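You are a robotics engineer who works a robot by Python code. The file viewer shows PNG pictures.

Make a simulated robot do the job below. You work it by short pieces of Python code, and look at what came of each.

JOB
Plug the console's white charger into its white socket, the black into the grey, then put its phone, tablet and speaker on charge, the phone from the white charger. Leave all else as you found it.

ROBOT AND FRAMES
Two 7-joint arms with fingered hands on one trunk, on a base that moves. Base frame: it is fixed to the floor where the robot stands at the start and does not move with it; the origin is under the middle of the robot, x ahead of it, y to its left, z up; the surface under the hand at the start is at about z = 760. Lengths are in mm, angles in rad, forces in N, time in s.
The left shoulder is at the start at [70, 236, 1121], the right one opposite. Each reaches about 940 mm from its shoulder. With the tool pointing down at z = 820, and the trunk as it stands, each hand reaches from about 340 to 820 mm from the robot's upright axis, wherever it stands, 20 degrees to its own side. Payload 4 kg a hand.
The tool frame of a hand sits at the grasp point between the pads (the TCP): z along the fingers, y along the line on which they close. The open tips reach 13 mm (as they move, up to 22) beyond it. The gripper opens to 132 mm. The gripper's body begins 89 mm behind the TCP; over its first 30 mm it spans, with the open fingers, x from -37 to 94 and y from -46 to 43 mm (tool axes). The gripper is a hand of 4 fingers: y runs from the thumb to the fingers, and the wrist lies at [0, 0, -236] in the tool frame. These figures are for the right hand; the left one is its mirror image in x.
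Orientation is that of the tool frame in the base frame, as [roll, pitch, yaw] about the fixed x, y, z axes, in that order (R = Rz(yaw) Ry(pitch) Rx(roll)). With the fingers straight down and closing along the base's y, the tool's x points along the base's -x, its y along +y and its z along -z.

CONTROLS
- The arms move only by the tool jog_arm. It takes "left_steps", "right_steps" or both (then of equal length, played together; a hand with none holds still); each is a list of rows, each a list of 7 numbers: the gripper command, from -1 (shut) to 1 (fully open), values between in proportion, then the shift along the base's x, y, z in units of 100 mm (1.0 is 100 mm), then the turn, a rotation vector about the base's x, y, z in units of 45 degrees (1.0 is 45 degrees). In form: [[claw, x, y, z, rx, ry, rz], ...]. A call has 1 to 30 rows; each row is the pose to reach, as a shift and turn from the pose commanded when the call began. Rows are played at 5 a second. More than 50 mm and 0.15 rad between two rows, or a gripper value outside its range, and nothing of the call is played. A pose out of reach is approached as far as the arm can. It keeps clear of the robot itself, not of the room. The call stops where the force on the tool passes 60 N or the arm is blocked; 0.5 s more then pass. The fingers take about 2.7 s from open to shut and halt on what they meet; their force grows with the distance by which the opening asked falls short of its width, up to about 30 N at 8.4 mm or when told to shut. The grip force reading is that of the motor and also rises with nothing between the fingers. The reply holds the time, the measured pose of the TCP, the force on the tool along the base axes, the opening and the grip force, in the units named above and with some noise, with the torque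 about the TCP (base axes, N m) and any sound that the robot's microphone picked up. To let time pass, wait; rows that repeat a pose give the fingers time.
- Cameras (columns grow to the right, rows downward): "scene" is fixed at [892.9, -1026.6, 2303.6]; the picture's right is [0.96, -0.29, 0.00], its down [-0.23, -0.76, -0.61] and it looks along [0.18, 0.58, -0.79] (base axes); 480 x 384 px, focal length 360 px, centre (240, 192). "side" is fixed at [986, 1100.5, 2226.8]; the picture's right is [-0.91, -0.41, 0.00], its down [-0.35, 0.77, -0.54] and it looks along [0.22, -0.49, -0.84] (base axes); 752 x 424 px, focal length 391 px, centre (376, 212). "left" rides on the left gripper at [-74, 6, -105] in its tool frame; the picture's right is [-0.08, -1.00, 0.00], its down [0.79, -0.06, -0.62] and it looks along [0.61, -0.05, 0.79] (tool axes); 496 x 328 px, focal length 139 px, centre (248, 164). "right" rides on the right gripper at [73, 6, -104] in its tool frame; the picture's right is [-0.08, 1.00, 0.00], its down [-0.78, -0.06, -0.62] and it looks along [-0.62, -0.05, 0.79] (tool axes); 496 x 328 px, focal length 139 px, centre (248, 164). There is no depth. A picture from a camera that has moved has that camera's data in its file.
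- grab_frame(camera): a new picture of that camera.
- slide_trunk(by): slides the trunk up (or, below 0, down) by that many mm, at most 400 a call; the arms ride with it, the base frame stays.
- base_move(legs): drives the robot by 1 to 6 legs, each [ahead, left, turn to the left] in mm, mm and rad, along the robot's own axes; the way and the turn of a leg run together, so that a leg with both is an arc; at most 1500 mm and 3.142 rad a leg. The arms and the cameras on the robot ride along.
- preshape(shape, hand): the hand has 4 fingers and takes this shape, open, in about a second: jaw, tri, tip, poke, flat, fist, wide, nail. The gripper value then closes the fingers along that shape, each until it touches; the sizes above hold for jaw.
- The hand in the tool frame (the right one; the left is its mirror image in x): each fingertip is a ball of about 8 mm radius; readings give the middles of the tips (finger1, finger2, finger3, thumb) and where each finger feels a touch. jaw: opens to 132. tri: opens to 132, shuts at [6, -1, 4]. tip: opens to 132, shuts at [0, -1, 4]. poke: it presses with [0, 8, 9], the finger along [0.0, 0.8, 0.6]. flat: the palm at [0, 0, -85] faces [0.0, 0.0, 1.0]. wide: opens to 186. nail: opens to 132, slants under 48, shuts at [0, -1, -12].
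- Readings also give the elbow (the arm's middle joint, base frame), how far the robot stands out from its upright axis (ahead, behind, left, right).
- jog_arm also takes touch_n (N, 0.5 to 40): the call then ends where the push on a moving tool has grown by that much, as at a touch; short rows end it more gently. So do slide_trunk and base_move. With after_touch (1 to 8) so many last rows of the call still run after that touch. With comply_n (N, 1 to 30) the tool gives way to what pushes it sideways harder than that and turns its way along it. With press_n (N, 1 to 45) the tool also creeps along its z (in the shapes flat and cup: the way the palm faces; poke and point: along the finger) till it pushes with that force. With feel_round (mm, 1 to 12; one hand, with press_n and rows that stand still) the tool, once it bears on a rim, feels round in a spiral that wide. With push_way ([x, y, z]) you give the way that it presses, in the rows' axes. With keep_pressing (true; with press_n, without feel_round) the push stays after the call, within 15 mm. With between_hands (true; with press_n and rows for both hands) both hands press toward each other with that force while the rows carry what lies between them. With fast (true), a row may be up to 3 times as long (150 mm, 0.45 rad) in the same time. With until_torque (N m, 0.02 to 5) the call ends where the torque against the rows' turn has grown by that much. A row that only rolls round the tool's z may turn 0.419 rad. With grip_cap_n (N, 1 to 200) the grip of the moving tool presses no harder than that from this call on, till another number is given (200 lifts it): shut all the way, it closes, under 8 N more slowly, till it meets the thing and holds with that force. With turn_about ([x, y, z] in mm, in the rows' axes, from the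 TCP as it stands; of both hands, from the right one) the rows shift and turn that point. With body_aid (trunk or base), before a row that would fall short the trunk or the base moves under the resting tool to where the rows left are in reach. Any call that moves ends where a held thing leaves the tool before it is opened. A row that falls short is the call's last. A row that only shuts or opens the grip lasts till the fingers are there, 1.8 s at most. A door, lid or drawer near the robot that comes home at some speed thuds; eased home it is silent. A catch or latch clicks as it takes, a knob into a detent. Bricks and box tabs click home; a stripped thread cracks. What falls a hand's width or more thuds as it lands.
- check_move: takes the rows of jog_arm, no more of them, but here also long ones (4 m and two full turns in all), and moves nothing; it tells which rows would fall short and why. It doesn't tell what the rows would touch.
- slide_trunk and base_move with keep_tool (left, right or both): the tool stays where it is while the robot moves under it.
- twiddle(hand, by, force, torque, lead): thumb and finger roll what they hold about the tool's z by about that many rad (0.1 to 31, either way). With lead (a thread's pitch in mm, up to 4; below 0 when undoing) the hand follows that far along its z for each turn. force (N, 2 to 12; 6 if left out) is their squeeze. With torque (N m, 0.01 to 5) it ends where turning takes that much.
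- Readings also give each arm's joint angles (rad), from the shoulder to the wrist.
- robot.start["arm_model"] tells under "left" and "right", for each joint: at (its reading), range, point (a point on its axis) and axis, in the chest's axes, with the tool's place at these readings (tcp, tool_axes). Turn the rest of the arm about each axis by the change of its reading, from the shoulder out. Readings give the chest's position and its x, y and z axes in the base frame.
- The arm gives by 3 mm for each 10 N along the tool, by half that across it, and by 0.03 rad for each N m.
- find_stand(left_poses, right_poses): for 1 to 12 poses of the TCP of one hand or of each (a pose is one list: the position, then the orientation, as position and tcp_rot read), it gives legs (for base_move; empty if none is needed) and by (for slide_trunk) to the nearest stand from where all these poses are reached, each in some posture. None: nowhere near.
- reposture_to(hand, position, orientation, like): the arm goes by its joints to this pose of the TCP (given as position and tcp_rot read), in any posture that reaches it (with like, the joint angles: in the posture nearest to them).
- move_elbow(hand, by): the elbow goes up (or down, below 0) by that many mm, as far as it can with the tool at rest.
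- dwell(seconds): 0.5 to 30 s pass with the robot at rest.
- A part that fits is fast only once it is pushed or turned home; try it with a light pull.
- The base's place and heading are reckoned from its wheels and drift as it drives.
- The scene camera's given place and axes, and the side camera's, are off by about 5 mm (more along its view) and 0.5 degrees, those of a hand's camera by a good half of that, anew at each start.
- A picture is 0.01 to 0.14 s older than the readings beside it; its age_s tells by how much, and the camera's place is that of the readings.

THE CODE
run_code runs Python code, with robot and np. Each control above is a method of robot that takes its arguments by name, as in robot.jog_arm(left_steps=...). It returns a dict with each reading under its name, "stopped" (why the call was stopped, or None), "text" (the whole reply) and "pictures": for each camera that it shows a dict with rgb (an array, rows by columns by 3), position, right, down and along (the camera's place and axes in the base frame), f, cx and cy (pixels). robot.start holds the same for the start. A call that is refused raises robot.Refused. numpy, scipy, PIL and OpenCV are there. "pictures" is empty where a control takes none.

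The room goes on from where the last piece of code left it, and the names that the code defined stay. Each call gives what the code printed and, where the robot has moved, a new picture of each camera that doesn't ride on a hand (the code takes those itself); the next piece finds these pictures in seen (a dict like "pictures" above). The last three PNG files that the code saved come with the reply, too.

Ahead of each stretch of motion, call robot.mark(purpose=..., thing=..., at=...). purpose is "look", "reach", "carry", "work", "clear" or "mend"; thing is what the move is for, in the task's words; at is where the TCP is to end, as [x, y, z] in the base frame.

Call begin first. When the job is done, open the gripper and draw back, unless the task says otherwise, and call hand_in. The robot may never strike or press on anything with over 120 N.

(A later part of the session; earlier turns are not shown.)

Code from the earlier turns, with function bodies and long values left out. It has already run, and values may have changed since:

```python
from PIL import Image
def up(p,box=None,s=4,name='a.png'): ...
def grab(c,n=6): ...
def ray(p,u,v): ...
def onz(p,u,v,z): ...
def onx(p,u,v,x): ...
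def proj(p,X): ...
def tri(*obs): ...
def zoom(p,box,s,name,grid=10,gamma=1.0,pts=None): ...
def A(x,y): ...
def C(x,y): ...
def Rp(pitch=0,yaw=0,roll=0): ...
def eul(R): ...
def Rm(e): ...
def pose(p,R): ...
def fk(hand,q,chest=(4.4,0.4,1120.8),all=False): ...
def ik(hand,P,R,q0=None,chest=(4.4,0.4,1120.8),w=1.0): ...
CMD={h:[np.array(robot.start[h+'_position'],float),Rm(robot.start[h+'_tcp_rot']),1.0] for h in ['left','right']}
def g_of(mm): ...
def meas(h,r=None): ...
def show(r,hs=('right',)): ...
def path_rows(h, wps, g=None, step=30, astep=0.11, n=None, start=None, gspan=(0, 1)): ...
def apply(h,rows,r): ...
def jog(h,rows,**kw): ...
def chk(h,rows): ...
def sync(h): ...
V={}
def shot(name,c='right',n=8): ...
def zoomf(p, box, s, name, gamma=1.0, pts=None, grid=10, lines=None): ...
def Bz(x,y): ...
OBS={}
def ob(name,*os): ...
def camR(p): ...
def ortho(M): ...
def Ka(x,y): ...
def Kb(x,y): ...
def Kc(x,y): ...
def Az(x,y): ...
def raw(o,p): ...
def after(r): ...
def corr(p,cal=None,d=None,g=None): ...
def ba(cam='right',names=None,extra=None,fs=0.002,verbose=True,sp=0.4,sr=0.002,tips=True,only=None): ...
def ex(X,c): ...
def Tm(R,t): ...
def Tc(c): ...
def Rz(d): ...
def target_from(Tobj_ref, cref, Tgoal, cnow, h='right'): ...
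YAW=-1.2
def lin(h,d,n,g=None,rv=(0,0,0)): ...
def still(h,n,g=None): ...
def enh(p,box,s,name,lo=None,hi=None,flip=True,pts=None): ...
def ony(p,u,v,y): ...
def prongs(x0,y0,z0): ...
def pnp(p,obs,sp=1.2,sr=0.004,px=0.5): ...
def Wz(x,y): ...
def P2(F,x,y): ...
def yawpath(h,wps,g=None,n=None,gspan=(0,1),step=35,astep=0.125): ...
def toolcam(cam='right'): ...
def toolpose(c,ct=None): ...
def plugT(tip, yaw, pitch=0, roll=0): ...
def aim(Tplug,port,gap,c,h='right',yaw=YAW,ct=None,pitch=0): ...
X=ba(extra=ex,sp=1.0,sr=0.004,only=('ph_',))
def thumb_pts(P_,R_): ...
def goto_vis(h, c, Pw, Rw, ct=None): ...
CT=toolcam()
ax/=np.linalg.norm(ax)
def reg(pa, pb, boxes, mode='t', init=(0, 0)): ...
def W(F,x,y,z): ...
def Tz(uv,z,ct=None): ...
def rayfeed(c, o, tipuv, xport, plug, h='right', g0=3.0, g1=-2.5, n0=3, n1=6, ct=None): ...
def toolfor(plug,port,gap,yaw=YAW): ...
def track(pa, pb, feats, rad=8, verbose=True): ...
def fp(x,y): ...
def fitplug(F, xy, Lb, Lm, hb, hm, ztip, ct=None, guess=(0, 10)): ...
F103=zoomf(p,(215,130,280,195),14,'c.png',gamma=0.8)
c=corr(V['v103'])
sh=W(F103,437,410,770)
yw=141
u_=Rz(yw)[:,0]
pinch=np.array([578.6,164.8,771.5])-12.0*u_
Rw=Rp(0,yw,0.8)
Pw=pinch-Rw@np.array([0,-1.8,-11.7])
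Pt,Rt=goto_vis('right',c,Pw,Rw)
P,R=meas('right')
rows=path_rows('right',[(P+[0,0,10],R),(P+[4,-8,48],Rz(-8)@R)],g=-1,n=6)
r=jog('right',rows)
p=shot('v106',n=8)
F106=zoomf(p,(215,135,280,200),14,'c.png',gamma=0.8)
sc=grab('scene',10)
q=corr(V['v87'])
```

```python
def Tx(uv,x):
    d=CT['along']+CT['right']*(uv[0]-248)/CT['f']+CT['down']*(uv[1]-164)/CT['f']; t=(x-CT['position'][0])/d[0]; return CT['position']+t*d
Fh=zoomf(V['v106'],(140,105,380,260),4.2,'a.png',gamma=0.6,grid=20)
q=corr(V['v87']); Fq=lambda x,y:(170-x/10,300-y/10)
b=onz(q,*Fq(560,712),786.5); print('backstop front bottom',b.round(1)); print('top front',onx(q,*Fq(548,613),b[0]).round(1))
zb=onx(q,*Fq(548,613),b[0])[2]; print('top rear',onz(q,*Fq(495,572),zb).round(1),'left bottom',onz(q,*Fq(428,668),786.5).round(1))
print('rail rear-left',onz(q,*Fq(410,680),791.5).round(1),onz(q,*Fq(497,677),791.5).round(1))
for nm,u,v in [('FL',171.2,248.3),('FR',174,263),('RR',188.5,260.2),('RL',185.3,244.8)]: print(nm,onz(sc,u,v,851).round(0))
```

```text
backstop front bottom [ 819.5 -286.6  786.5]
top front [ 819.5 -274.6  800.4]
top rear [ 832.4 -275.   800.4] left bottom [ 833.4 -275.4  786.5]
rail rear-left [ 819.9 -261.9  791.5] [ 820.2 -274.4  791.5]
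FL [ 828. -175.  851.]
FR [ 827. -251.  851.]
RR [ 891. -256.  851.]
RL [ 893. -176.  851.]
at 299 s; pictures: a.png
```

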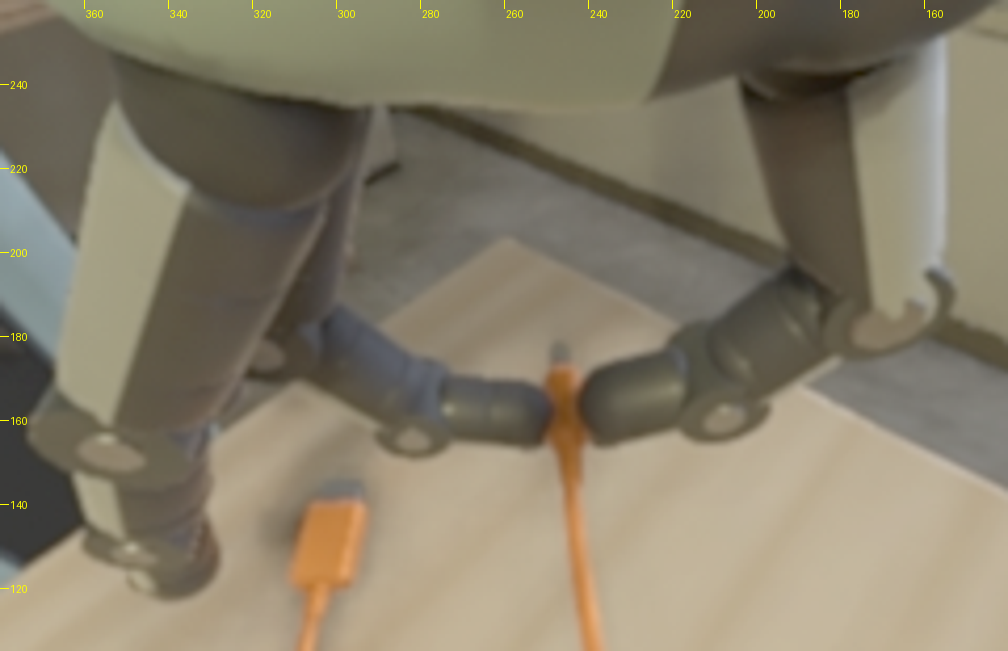

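```python
for nm,xy,x in [('th DIP',(724,418),9),('th DIP edge',(770,402),9),('th PIP',(886,325),11),('th PIP edge',(955,297),11),('f2 DIP',(412,440),8),('f2 PIP',(262,355),9),('f1 PIP',(108,455),32),('f1 PIP edge',(28,428),32),('f1 DIP',(128,553),31),('f1 MCP',(215,140),32)]:
    print(nm,Tx(Fh(*xy)[1:],x).round(1))
```

```text
th DIP [  9.  -33.7 -18. ]
th DIP edge [  9.  -41.7 -22.4]
th PIP [ 11.  -54.1 -44.1]
th PIP edge [ 11.  -62.8 -49.6]
f2 DIP [  8.   28.7 -15.3]
f2 PIP [  9.   47.3 -42.5]
f1 PIP [ 32.   58.3 -49.5]
f1 PIP edge [ 32.   63.7 -55.8]
f1 DIP [ 31.   72.5 -20.2]
f1 MCP [ 32.   27.5 -89.1]
at 299 s; pictures: none, as the robot has not moved
```

```python
Rj=Rp(-0.5,YAW,33); tipT=np.array([-21.8,-3.1,-8.6]); jack=np.array([823.4,-219.6,812.5])
Pe=jack-ax*14-Rj@tipT; print(Pe)
robot.mark(purpose='carry',thing="orange cable's barrel plug to the speaker",at=Pe.round().tolist())
wp=[([588,60,828],Rp(0,102,3)),([615,-70,835],Rp(0,60,10)),([700,-185,838],Rp(0,16,24)),([765,-212,816],Rp(-0.5,0,32)),(Pe,Rj)]
rows=path_rows('right',wp,g=-1,step=28,astep=0.12)
print(len(rows),np.max(np.linalg.norm(np.diff(np.array([[0]*7]+rows)[:,4:],axis=0),axis=1))*np.pi/4); t=chk('right',rows)
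if t.startswith('every'):
    r=jog('right',rows)
    p=shot('v107',n=10); F107=enh(p,(222,155,272,205),18,'c.png')
    Image.fromarray(p['rgb']).rotate(180).resize((992,656),Image.BICUBIC).save('a.png')
    sd=grab('side',8); zoom(sd,(480,150,610,280),7.5,'b.png')
```

```text
[ 787.68401594 -211.67029694  807.13563617]
26 0.11991987529981916
check: every row is in reach
right fingertips at the last pose, as now bent (base frame): [[766.0, -144.0, 848.0], [788.0, -211.0, 821.0], [813.0, -141.0, 854.0], [788.0, -230.0, 811.0]]
t 304.7 stopped None
right [ 788.8 -212.5  807.2] pitch,roll,yaw [-0.68 33.03 -1.21] F [0.4, -0.3, -0.3] T [-0.02, -0.02, -0.02] open 4.2 gf 21.8 q [1.452, 0.998, -1.817, 1.599, -0.887, 0.398, 0.667]
  | right_touch: [-, [0.4, 3.9, -9.0], -, [0.1, -6.2, -9.0]]
  | right joints allow a turn about the tool's z of: [2.443, -3.84]
at 305 s; pictures: scene, side, c.png, a.png, b.png
```

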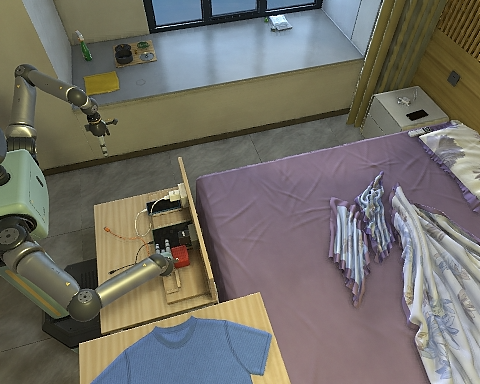

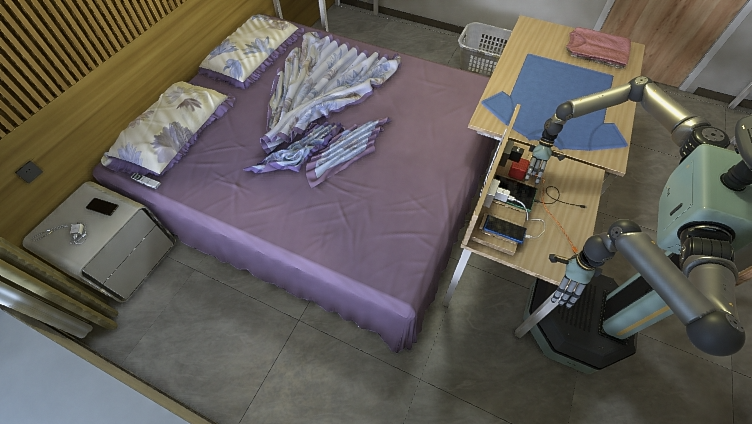

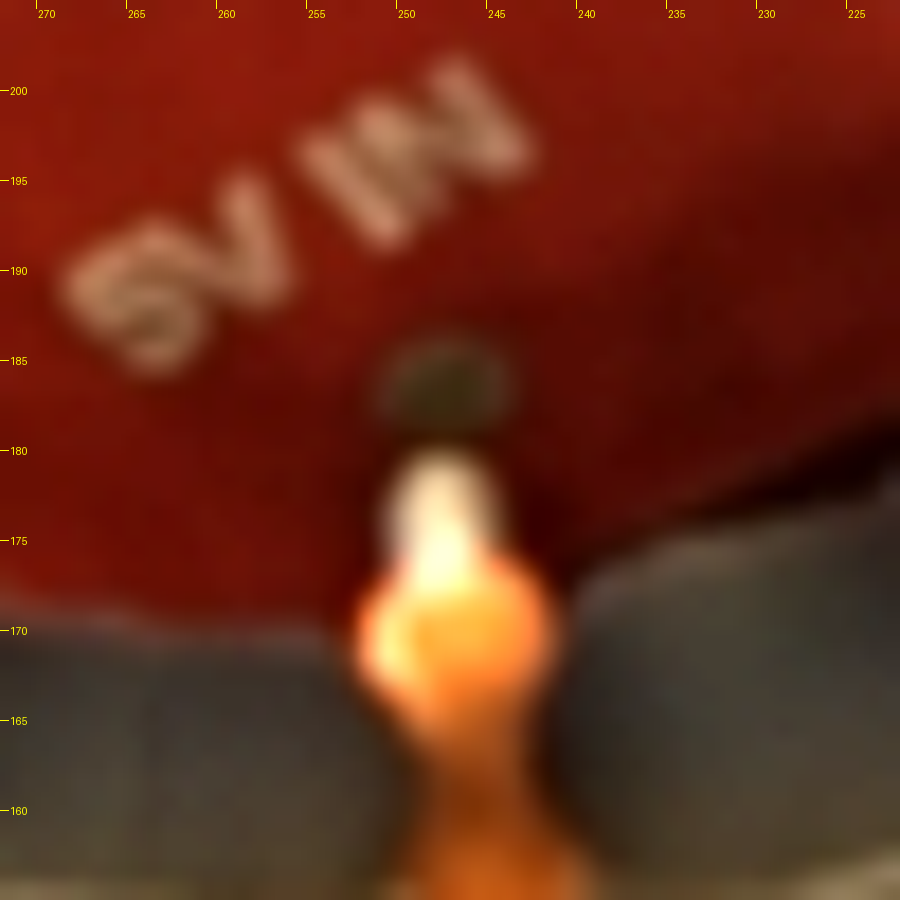

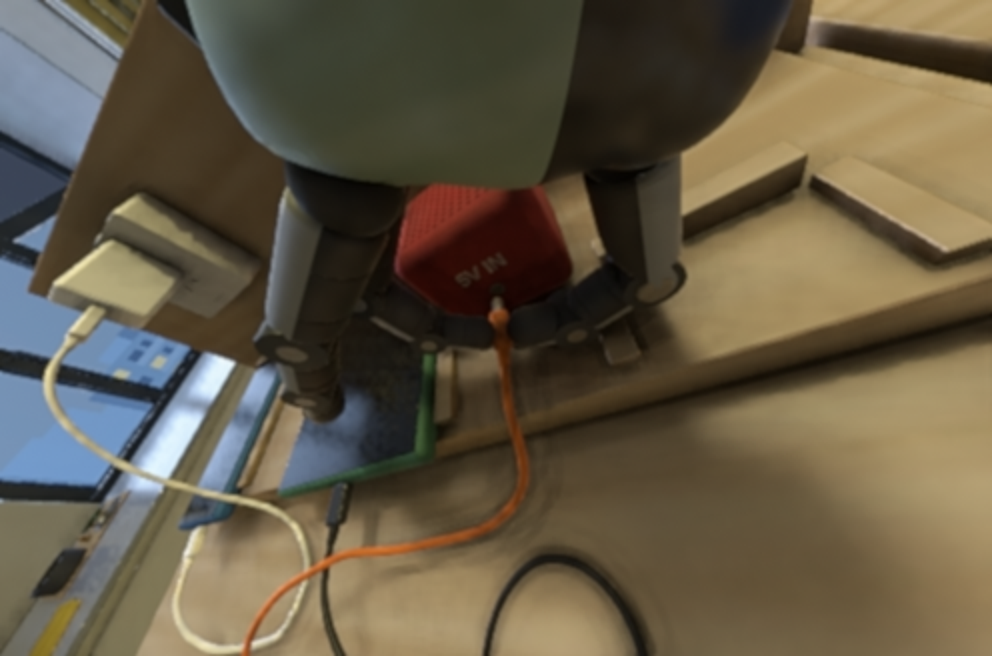

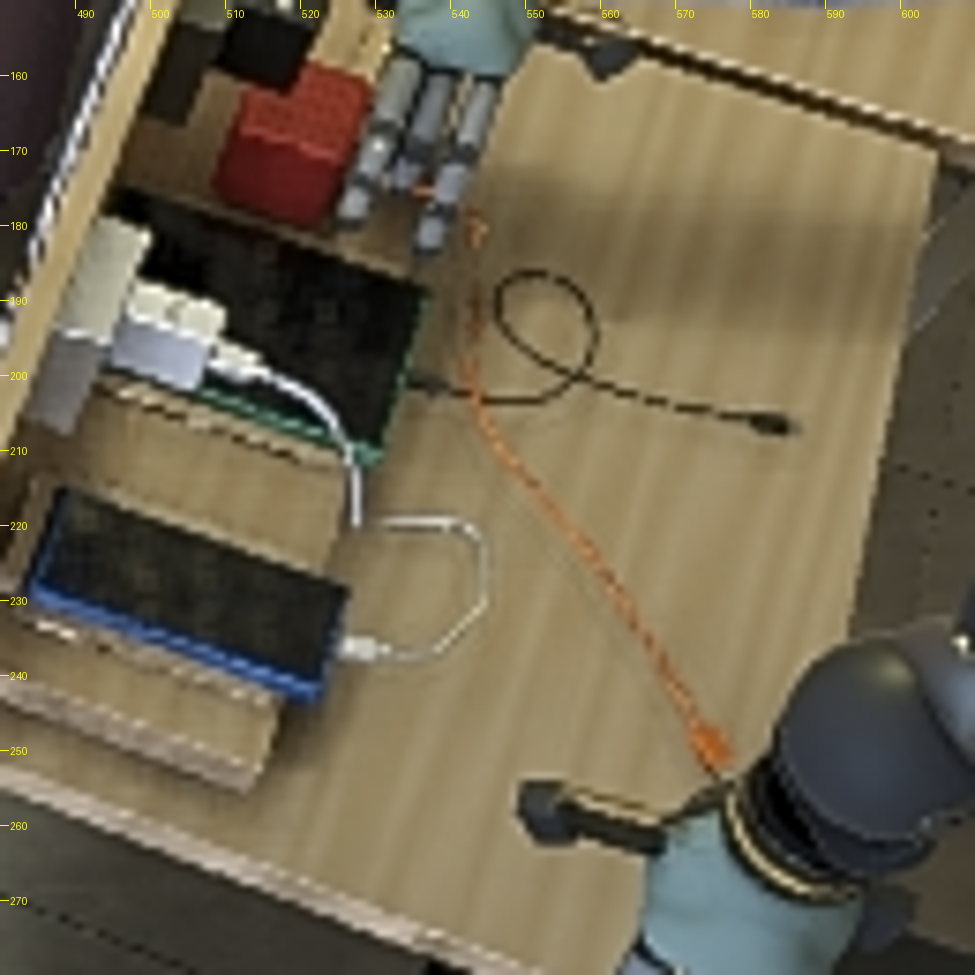

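```python
c=corr(V['v107']); o107=F107(447,386); print(toolpose(c)[:3,3].round(1))
for xp in (820,823.4,826): print(onx(c,*o107[1:],xp).round(1))
F91j=enh(V['v91'],(5,205,35,235),25,'b.png')
zoomf(c,(0,20,496,300),2.6,'a.png',pts=list(X.values()),grid=50,gamma=0.8)
print([(o[0]['P'].round(0),round(o[1],1),round(o[2],1)) for o in OBS['sp_port']])
```

```text
[ 789.6 -213.8  807.9]
[ 820.  -222.1  813.3]
[ 823.4 -220.6  810.4]
[ 826.  -219.5  808.2]
[(array([752.,  49., 884.]), 89.6, 137.6), (array([842.,  47., 901.]), 4.4, 88.8), (array([ 534., -163.,  952.]), 236.5, 207.1), (array([ 640., -268.,  850.]), 274.5, 149.8), (array([ 836., -196.,  900.]), 215.3, 62.7), (array([ 814., -199.,  933.]), 225.7, 55.3), (array([699., 114., 801.]), 44.3, 237.3), (array([731., 112., 786.]), 9.3, 236.7)]
at 305 s; pictures: b.png, a.png
```

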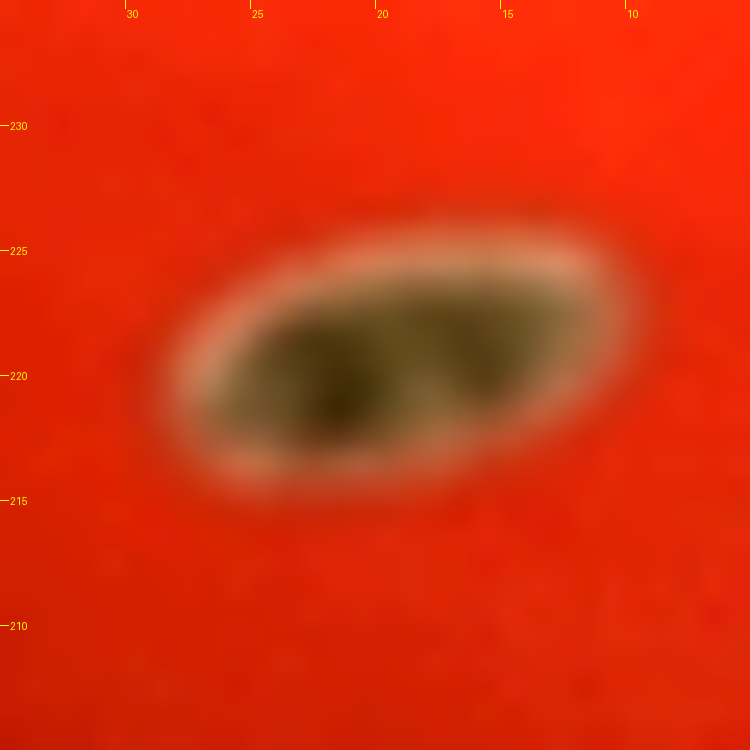

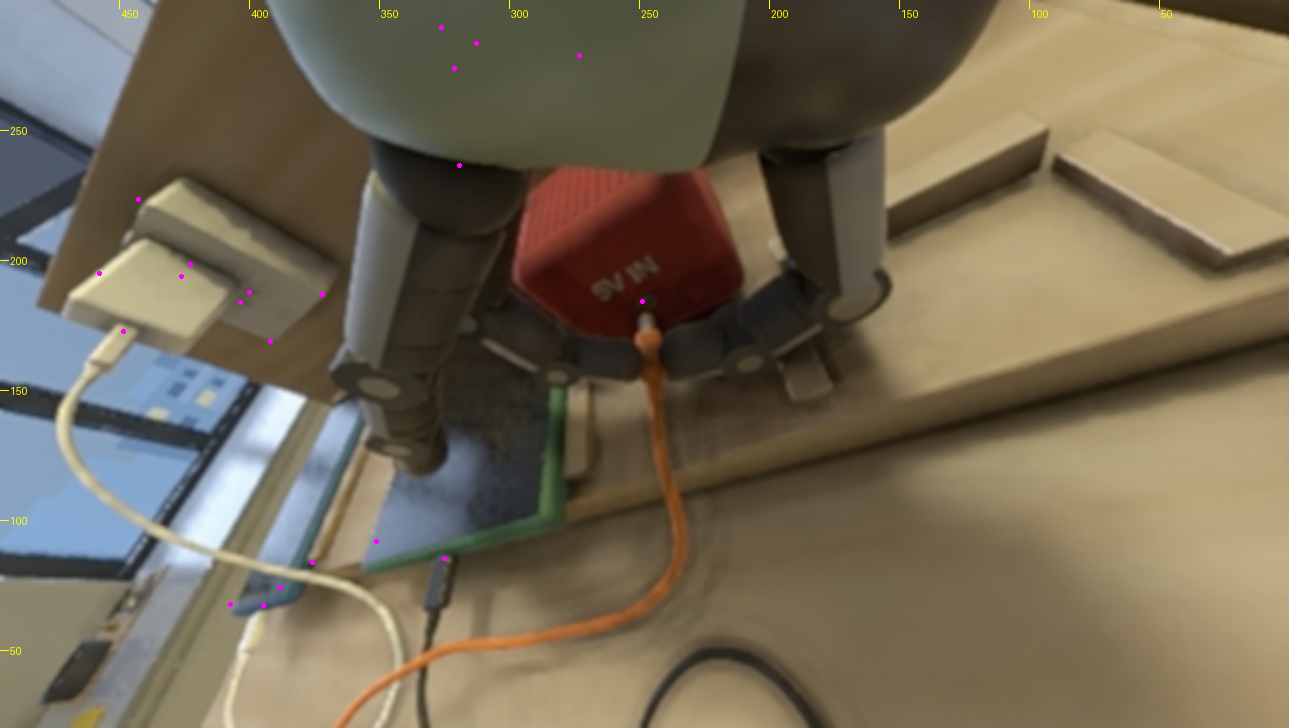

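```python
PLUGO=plugT([-22.0,-2.7,-9.3],0.5,pitch=2.5)
robot.mark(purpose='work',thing="orange cable's barrel plug into the speaker",at=[801,-212,805])
rows=rayfeed(c,o107,(247.4,177.85),821.5,PLUGO,g0=2.5,g1=-1.5,n0=3,n1=5)
r=jog('right',rows,touch_n=1.2)
p=shot('v108',n=10); F108=enh(p,(222,155,272,205),18,'c.png')
x,Wp=reg(V['v107'],V['v108'],[(240,186,272,204)],'s',(0,-5.5)); print(x.round(3),Wp(*o107[1:]))
```

```text
tip [-21.9  -2.6  -9.3] port-tip [10.08 -0.06 -2.11] ray [ 1.01  0.49 -0.93] a [ 7.56 -1.28  0.22] b [11.6   0.67 -3.5 ]
t 306.7 stopped stopped in row 7 (right hand): the force on the tool changed by as much as was asked; the commanded pose now lies on the row's line, as far along as the tool got
right [ 798.1 -212.8  805.9] pitch,roll,yaw [-0.68 33.03 -1.21] F [0.0, -1.0, -0.7] T [-0.02, 0.0, 0.0] open 4.2 gf 22.0 q [1.45, 0.974, -1.815, 1.559, -0.89, 0.41, 0.658]
  | right_touch: [-, [-0.7, 4.4, -8.9], -, [-1.1, -5.6, -9.3]]
  | right joints allow a turn about the tool's z of: [2.443, -3.84]
  | stopped in row 7 (right hand): the force on the tool changed by as much as was asked; the commanded pose now lies on the row's line, as far along as the tool got
[ 0.222 -5.106  0.146  0.031 -0.007] [247.03079824 178.16340909]
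at 307 s; pictures: scene, side, c.png
```

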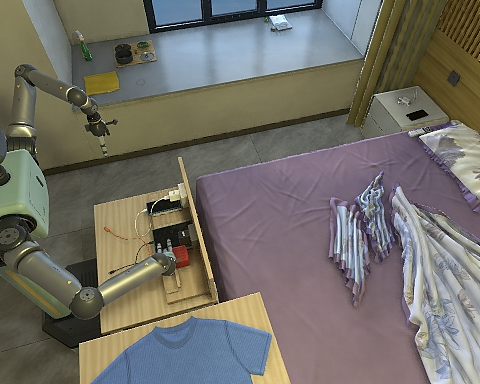

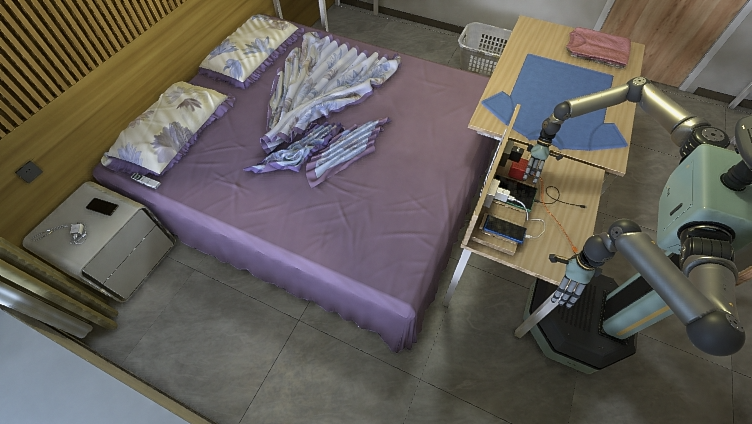

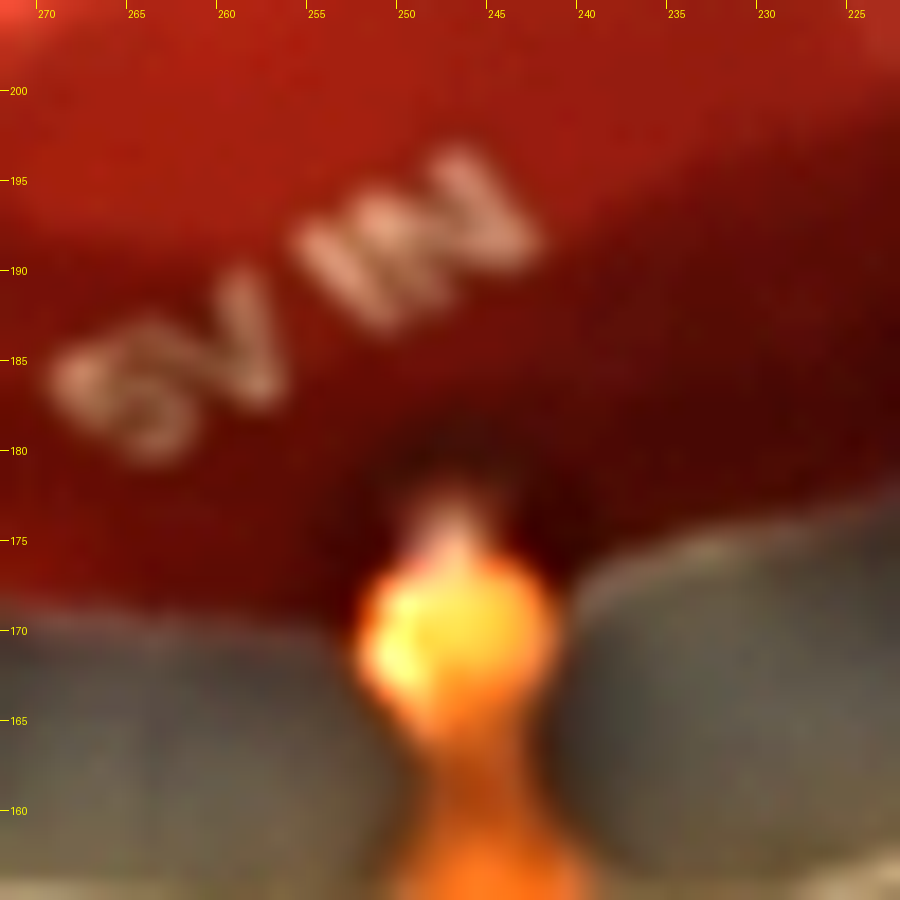

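```python
print(CMD['right'])
print(meas('right'))
```

```text
[array([ 798.1, -212.8,  805.9]), array([[-9.99843535e-01,  1.76839887e-02, -4.27014707e-04],
       [ 1.45914061e-02,  8.38156290e-01,  5.45234926e-01],
       [ 9.99983333e-03,  5.45143385e-01, -8.38283182e-01]]), -1.0]
(array([ 798.1, -212.8,  805.9]), array([[-9.99843535e-01,  1.76839887e-02, -4.27014707e-04],
       [ 1.45914061e-02,  8.38156290e-01,  5.45234926e-01],
       [ 9.99983333e-03,  5.45143385e-01, -8.38283182e-01]]))
at 307 s; pictures: none, as the robot has not moved
```

```python
ps=grab('scene',6); pd=grab('side',6)
V['s109']=ps; V['d109']=pd
p=shot('v109')
def up(p,box,s,name,gamma=1.0):
    a=p['rgb']
    if gamma!=1: a=(255*(a/255.)**gamma).astype(np.uint8)
    im=Image.fromarray(a.astype(np.uint8)).crop(box); im=im.resize((int(im.width*s),int(im.height*s)),Image.BICUBIC); im.save(name)
print(proj(ps,np.array([820,-215,790.])),proj(pd,np.array([820,-215,790.])))
up(ps,(100,100,260,230),6,'a.png')
up(pd,(400,130,600,300),5,'b.png')
F=zoomf(p,(0,0,496,328),2.4,'c.png',gamma=0.7,grid=40)
```

```text
[173.04876888 262.63924927] [524.69415935 175.67164643]
at 307 s; pictures: a.png, b.png, c.png
```

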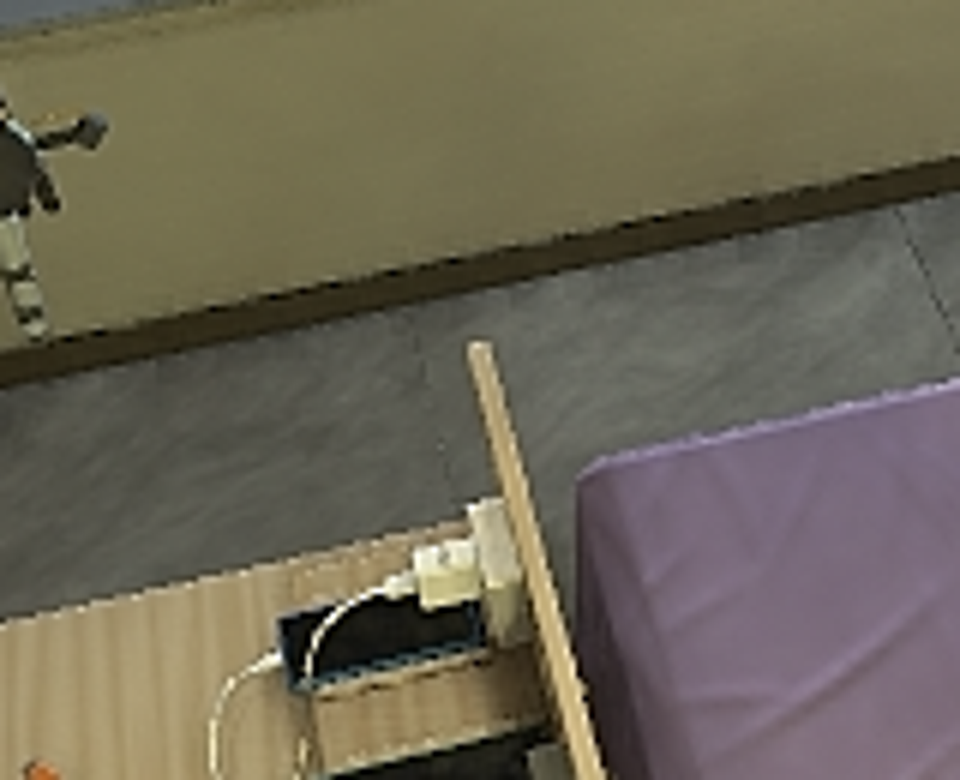

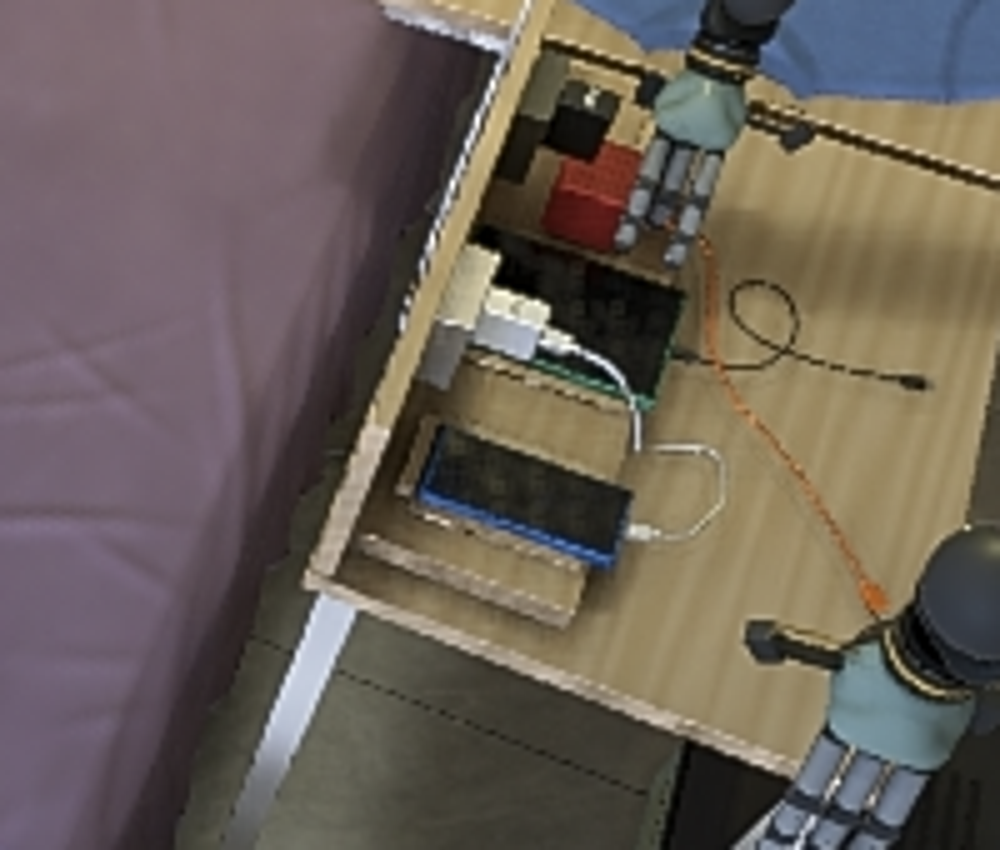

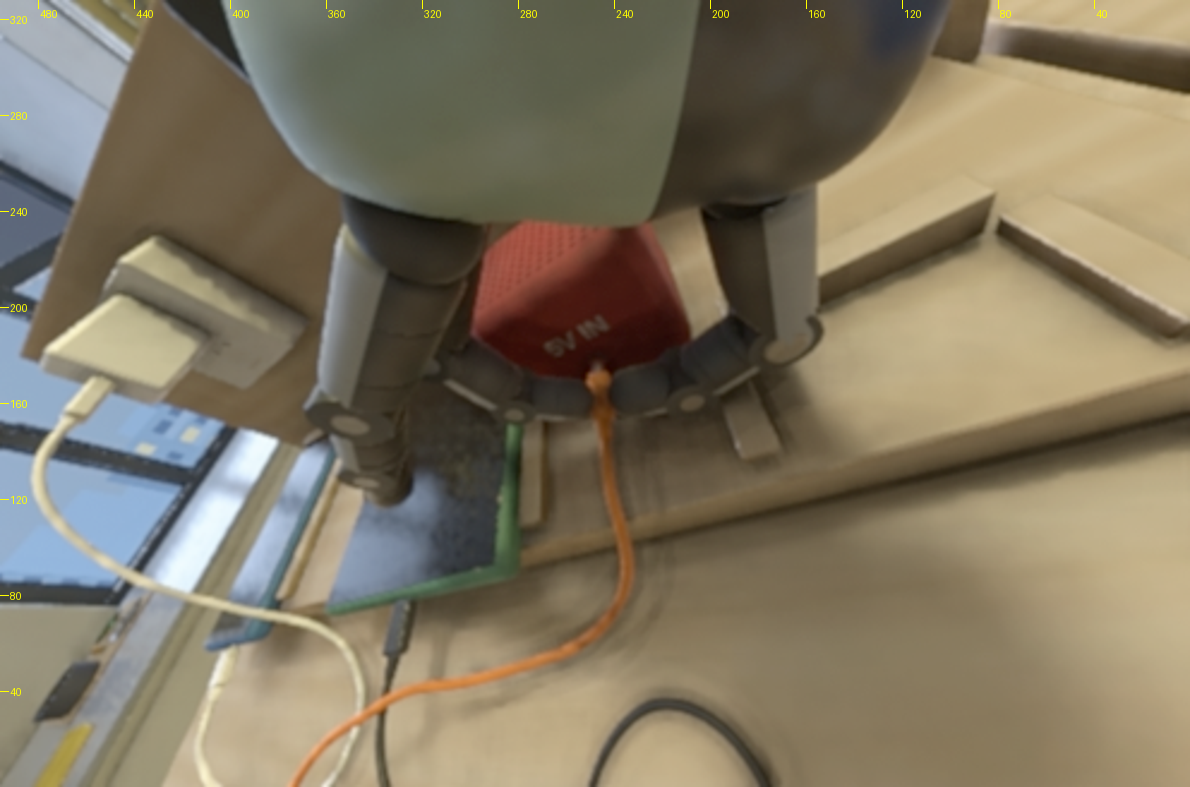

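```python
robot.mark(purpose='work',thing='speaker cable plug into the speaker',at=[810,-213,806])
r=jog('right',lin('right',ax*12,6),touch_n=7)
p=shot('v110')
x,Wp=reg(V['v109'],p,[(240,186,272,204)],'s'); print(x)
F=zoomf(p,(200,140,310,240),9,'a.png',gamma=0.7)
F0=zoomf(V['v109'],(200,140,310,240),9,'b.png',gamma=0.7)
```

```text
t 308.3 stopped None
right [ 810.  -212.8  807. ] pitch,roll,yaw [-0.68 33.03 -1.32] F [-3.4, -0.1, 0.3] T [0.0, 0.01, -0.09] open 4.2 gf 21.5 q [1.452, 0.944, -1.815, 1.51, -0.897, 0.429, 0.646]
  | right_touch: [-, [-1.4, 3.4, -7.7], -, [-0.9, -5.3, -8.9]]
  | right joints allow a turn about the tool's z of: [2.443, -3.84]
[-0.04884713 -1.17344891  0.04679761 -0.01499019  0.00336195]
at 308 s; pictures: scene, side, a.png, b.png
```

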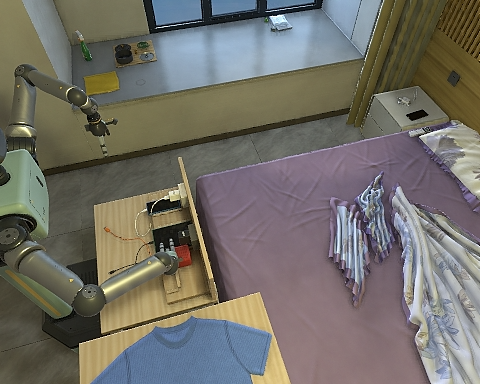

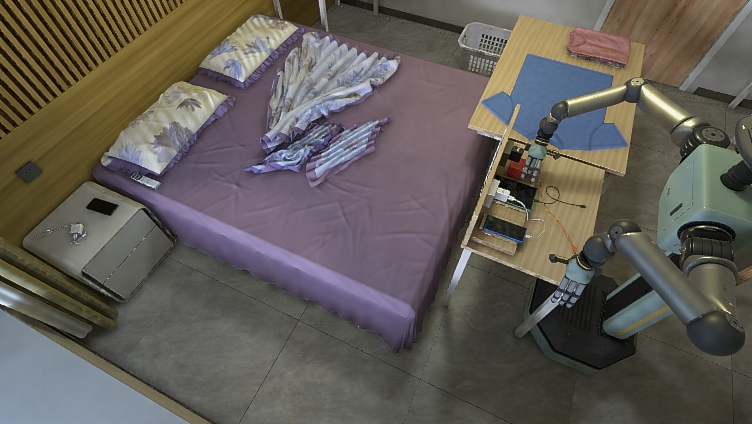

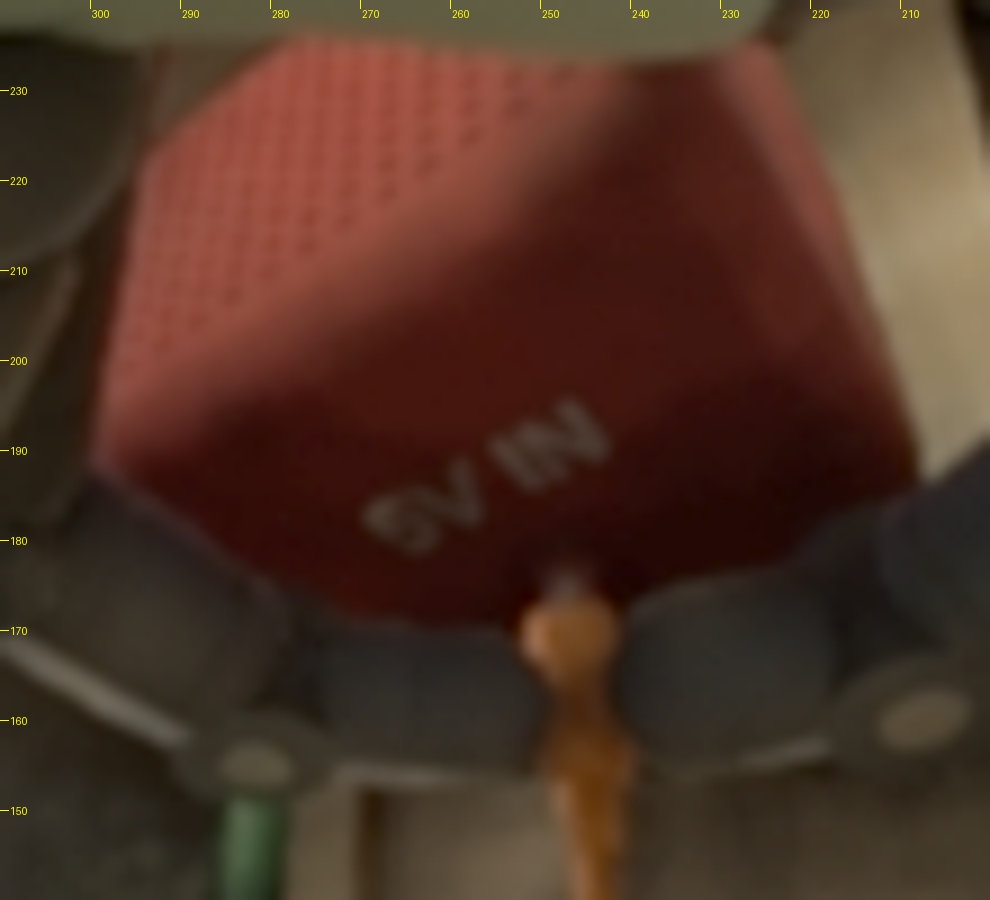

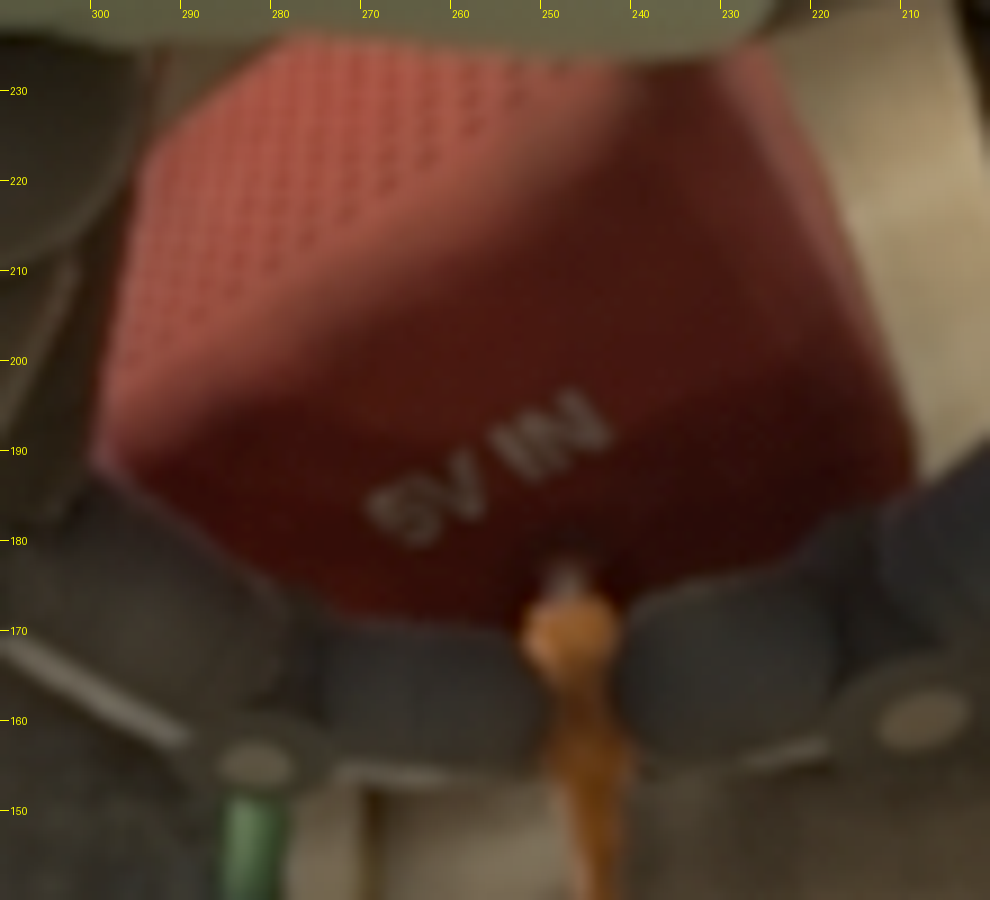

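```python
robot.mark(purpose='work',thing='speaker cable plug into the speaker',at=[845,-213,806])
r=jog('right',lin('right',ax*32+np.array([0,0,-0.6]),8),touch_n=4)
p=shot('v111')
x,Wp=reg(V['v109'],p,[(240,186,272,204)],'s'); print(x,Wp(247.0,178.2))
F=zoomf(p,(200,140,310,240),9,'a.png',gamma=0.7)
F0=zoomf(p,(0,0,496,328),2.4,'b.png',gamma=0.7,grid=40)
pd=grab('side',4); up(pd,(470,130,570,230),9,'c.png')
```

```text
t 309.3 stopped stopped in row 2 (right hand): the force on the tool changed by as much as was asked; the commanded pose now lies on the row's line, as far along as the tool got
right [ 811.4 -213.5  806.4] pitch,roll,yaw [-0.41 32.86 -1.34] F [-2.1, 1.8, 2.7] T [-0.09, 0.0, -0.13] open 3.9 gf 22.0 q [1.45, 0.944, -1.81, 1.51, -0.901, 0.426, 0.649]
  | right_touch: [-, [0.4, 3.7, -8.0], -, [-1.6, -5.7, -9.3]]
  | right joints allow a turn about the tool's z of: [2.443, -3.84]
  | stopped in row 2 (right hand): the force on the tool changed by as much as was asked; the commanded pose now lies on the row's line, as far along as the tool got
[-1.86983319e-01 -1.36604043e+00  4.81415649e-02 -2.91116025e-02  8.98894727e-04] [247.09012253 177.31494444]
at 309 s; pictures: scene, side, a.png, b.png, c.png
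```

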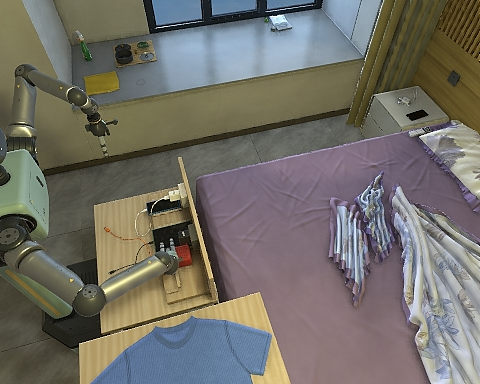

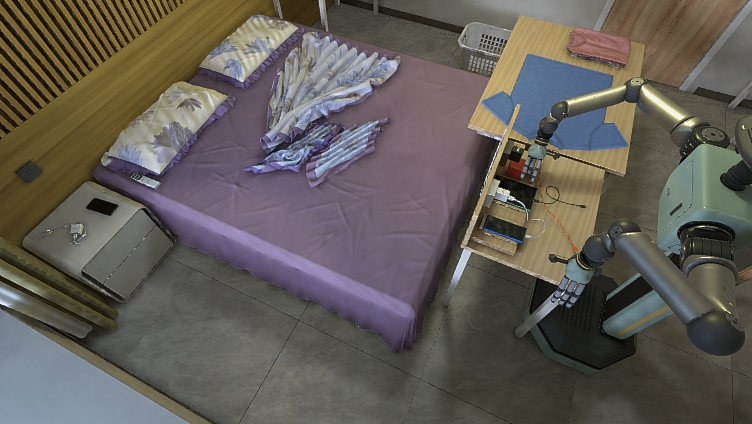

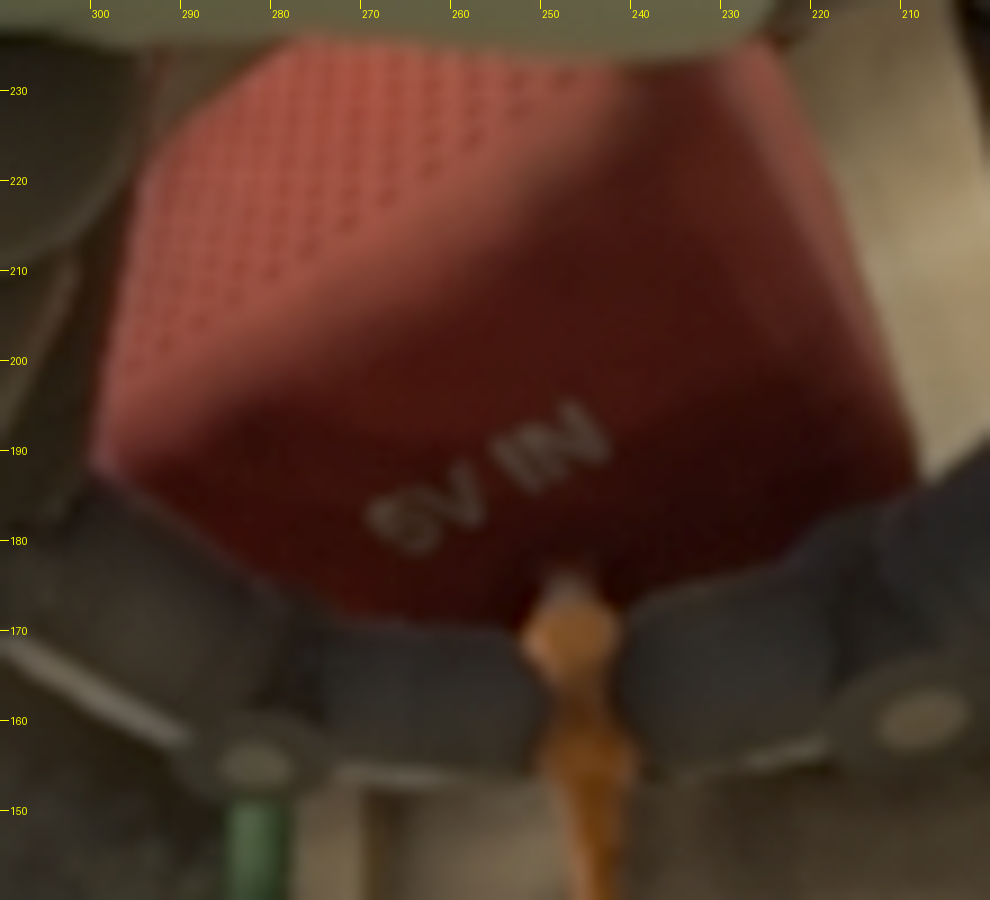

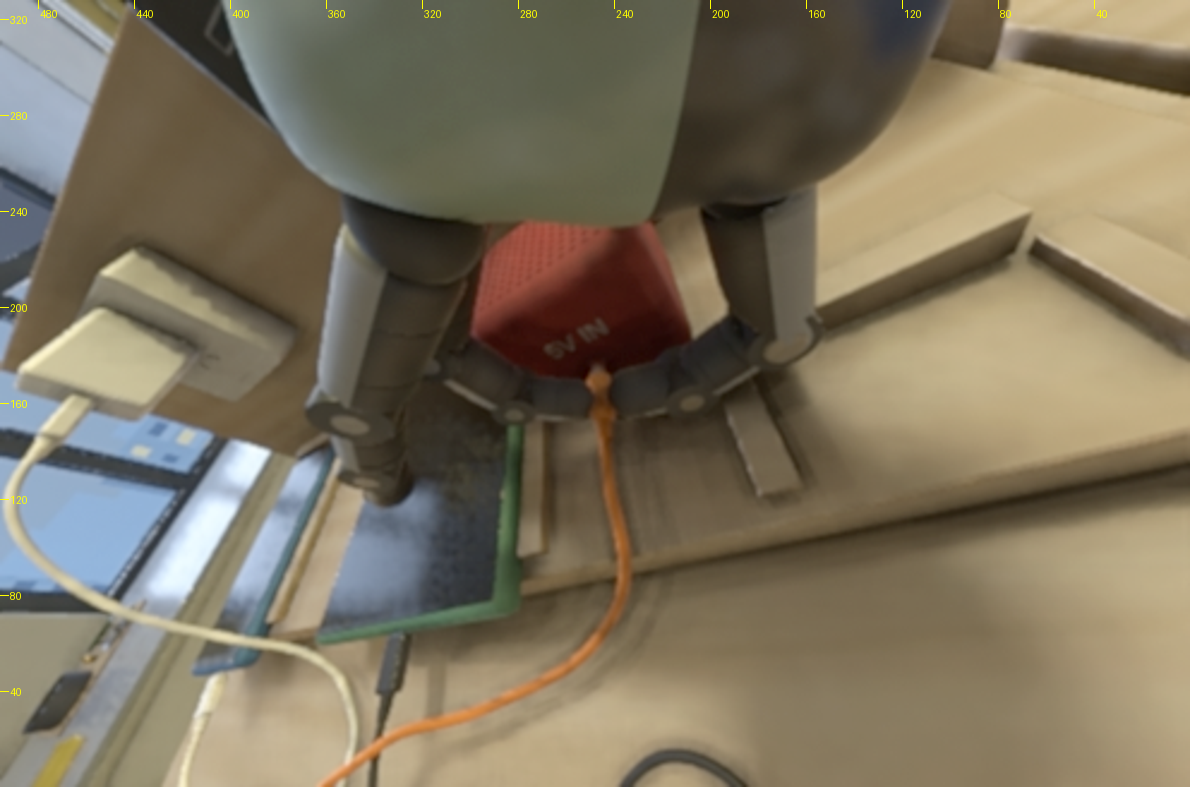

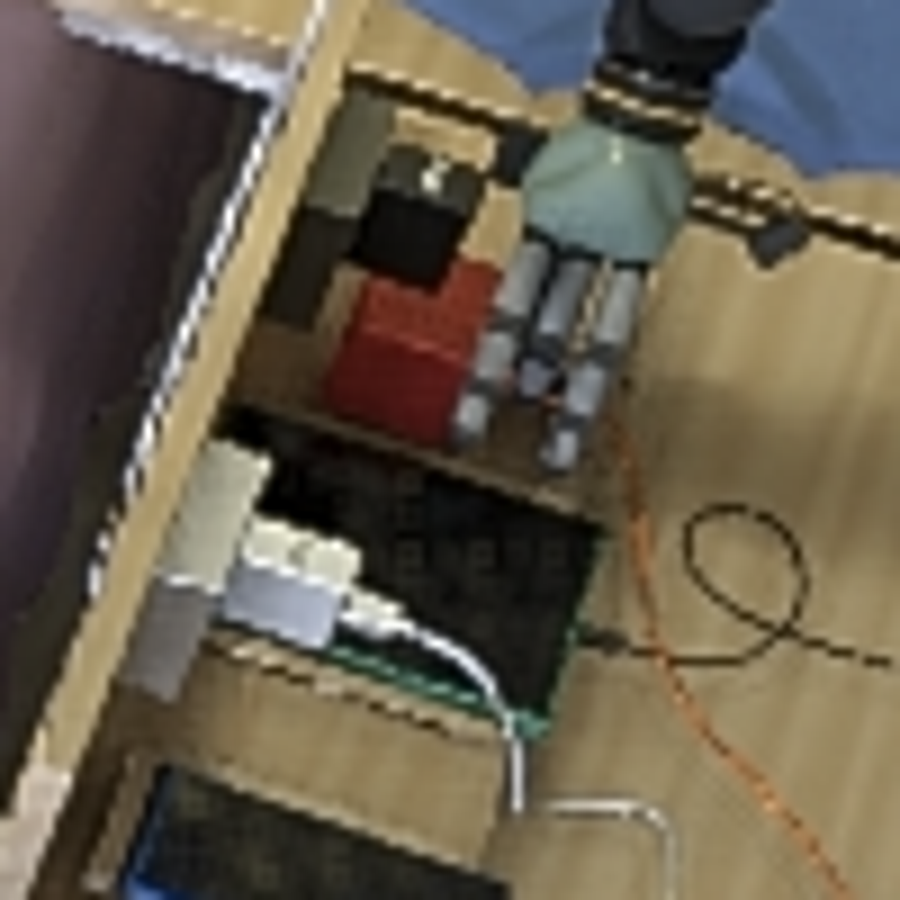

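```python
rows=[[-1,0,0.003,0.004,0,0,0]]*8
r=jog('right',rows,press_n=9,push_way=ax.tolist())
p=shot('v112')
x,Wp=reg(V['v109'],p,[(240,186,272,204)],'s'); print(x,Wp(247.0,178.2))
F=zoomf(p,(200,140,310,240),9,'a.png',gamma=0.7)
F0=zoomf(p,(0,0,496,328),2.4,'b.png',gamma=0.7,grid=40)
pd=grab('side',4); up(pd,(470,130,570,230),9,'c.png')
```

```text
t 311.3 stopped None
right [ 810.9 -211.7  806.5] pitch,roll,yaw [-0.95 32.52 -1.98] F [-10.0, 1.3, 4.4] T [-0.34, 0.02, -0.54] open 3.9 gf 22.2 q [1.45, 0.934, -1.808, 1.497, -0.908, 0.426, 0.656]
  | left_mean force: [-0.06, 0.21, 0.05]
  | right_mean force: [-7.71, 1.15, 3.09]
  | right_touch: [-, [0.2, 4.1, -7.9], -, [-1.0, -6.2, -9.4]]
  | right joints allow a turn about the tool's z of: [2.618, -3.84]
[-0.29562399 -1.45605859  0.0493612  -0.02919689  0.00448949] [247.04257154 177.1940438 ]
at 311 s; pictures: scene, side, a.png, b.png, c.png
```

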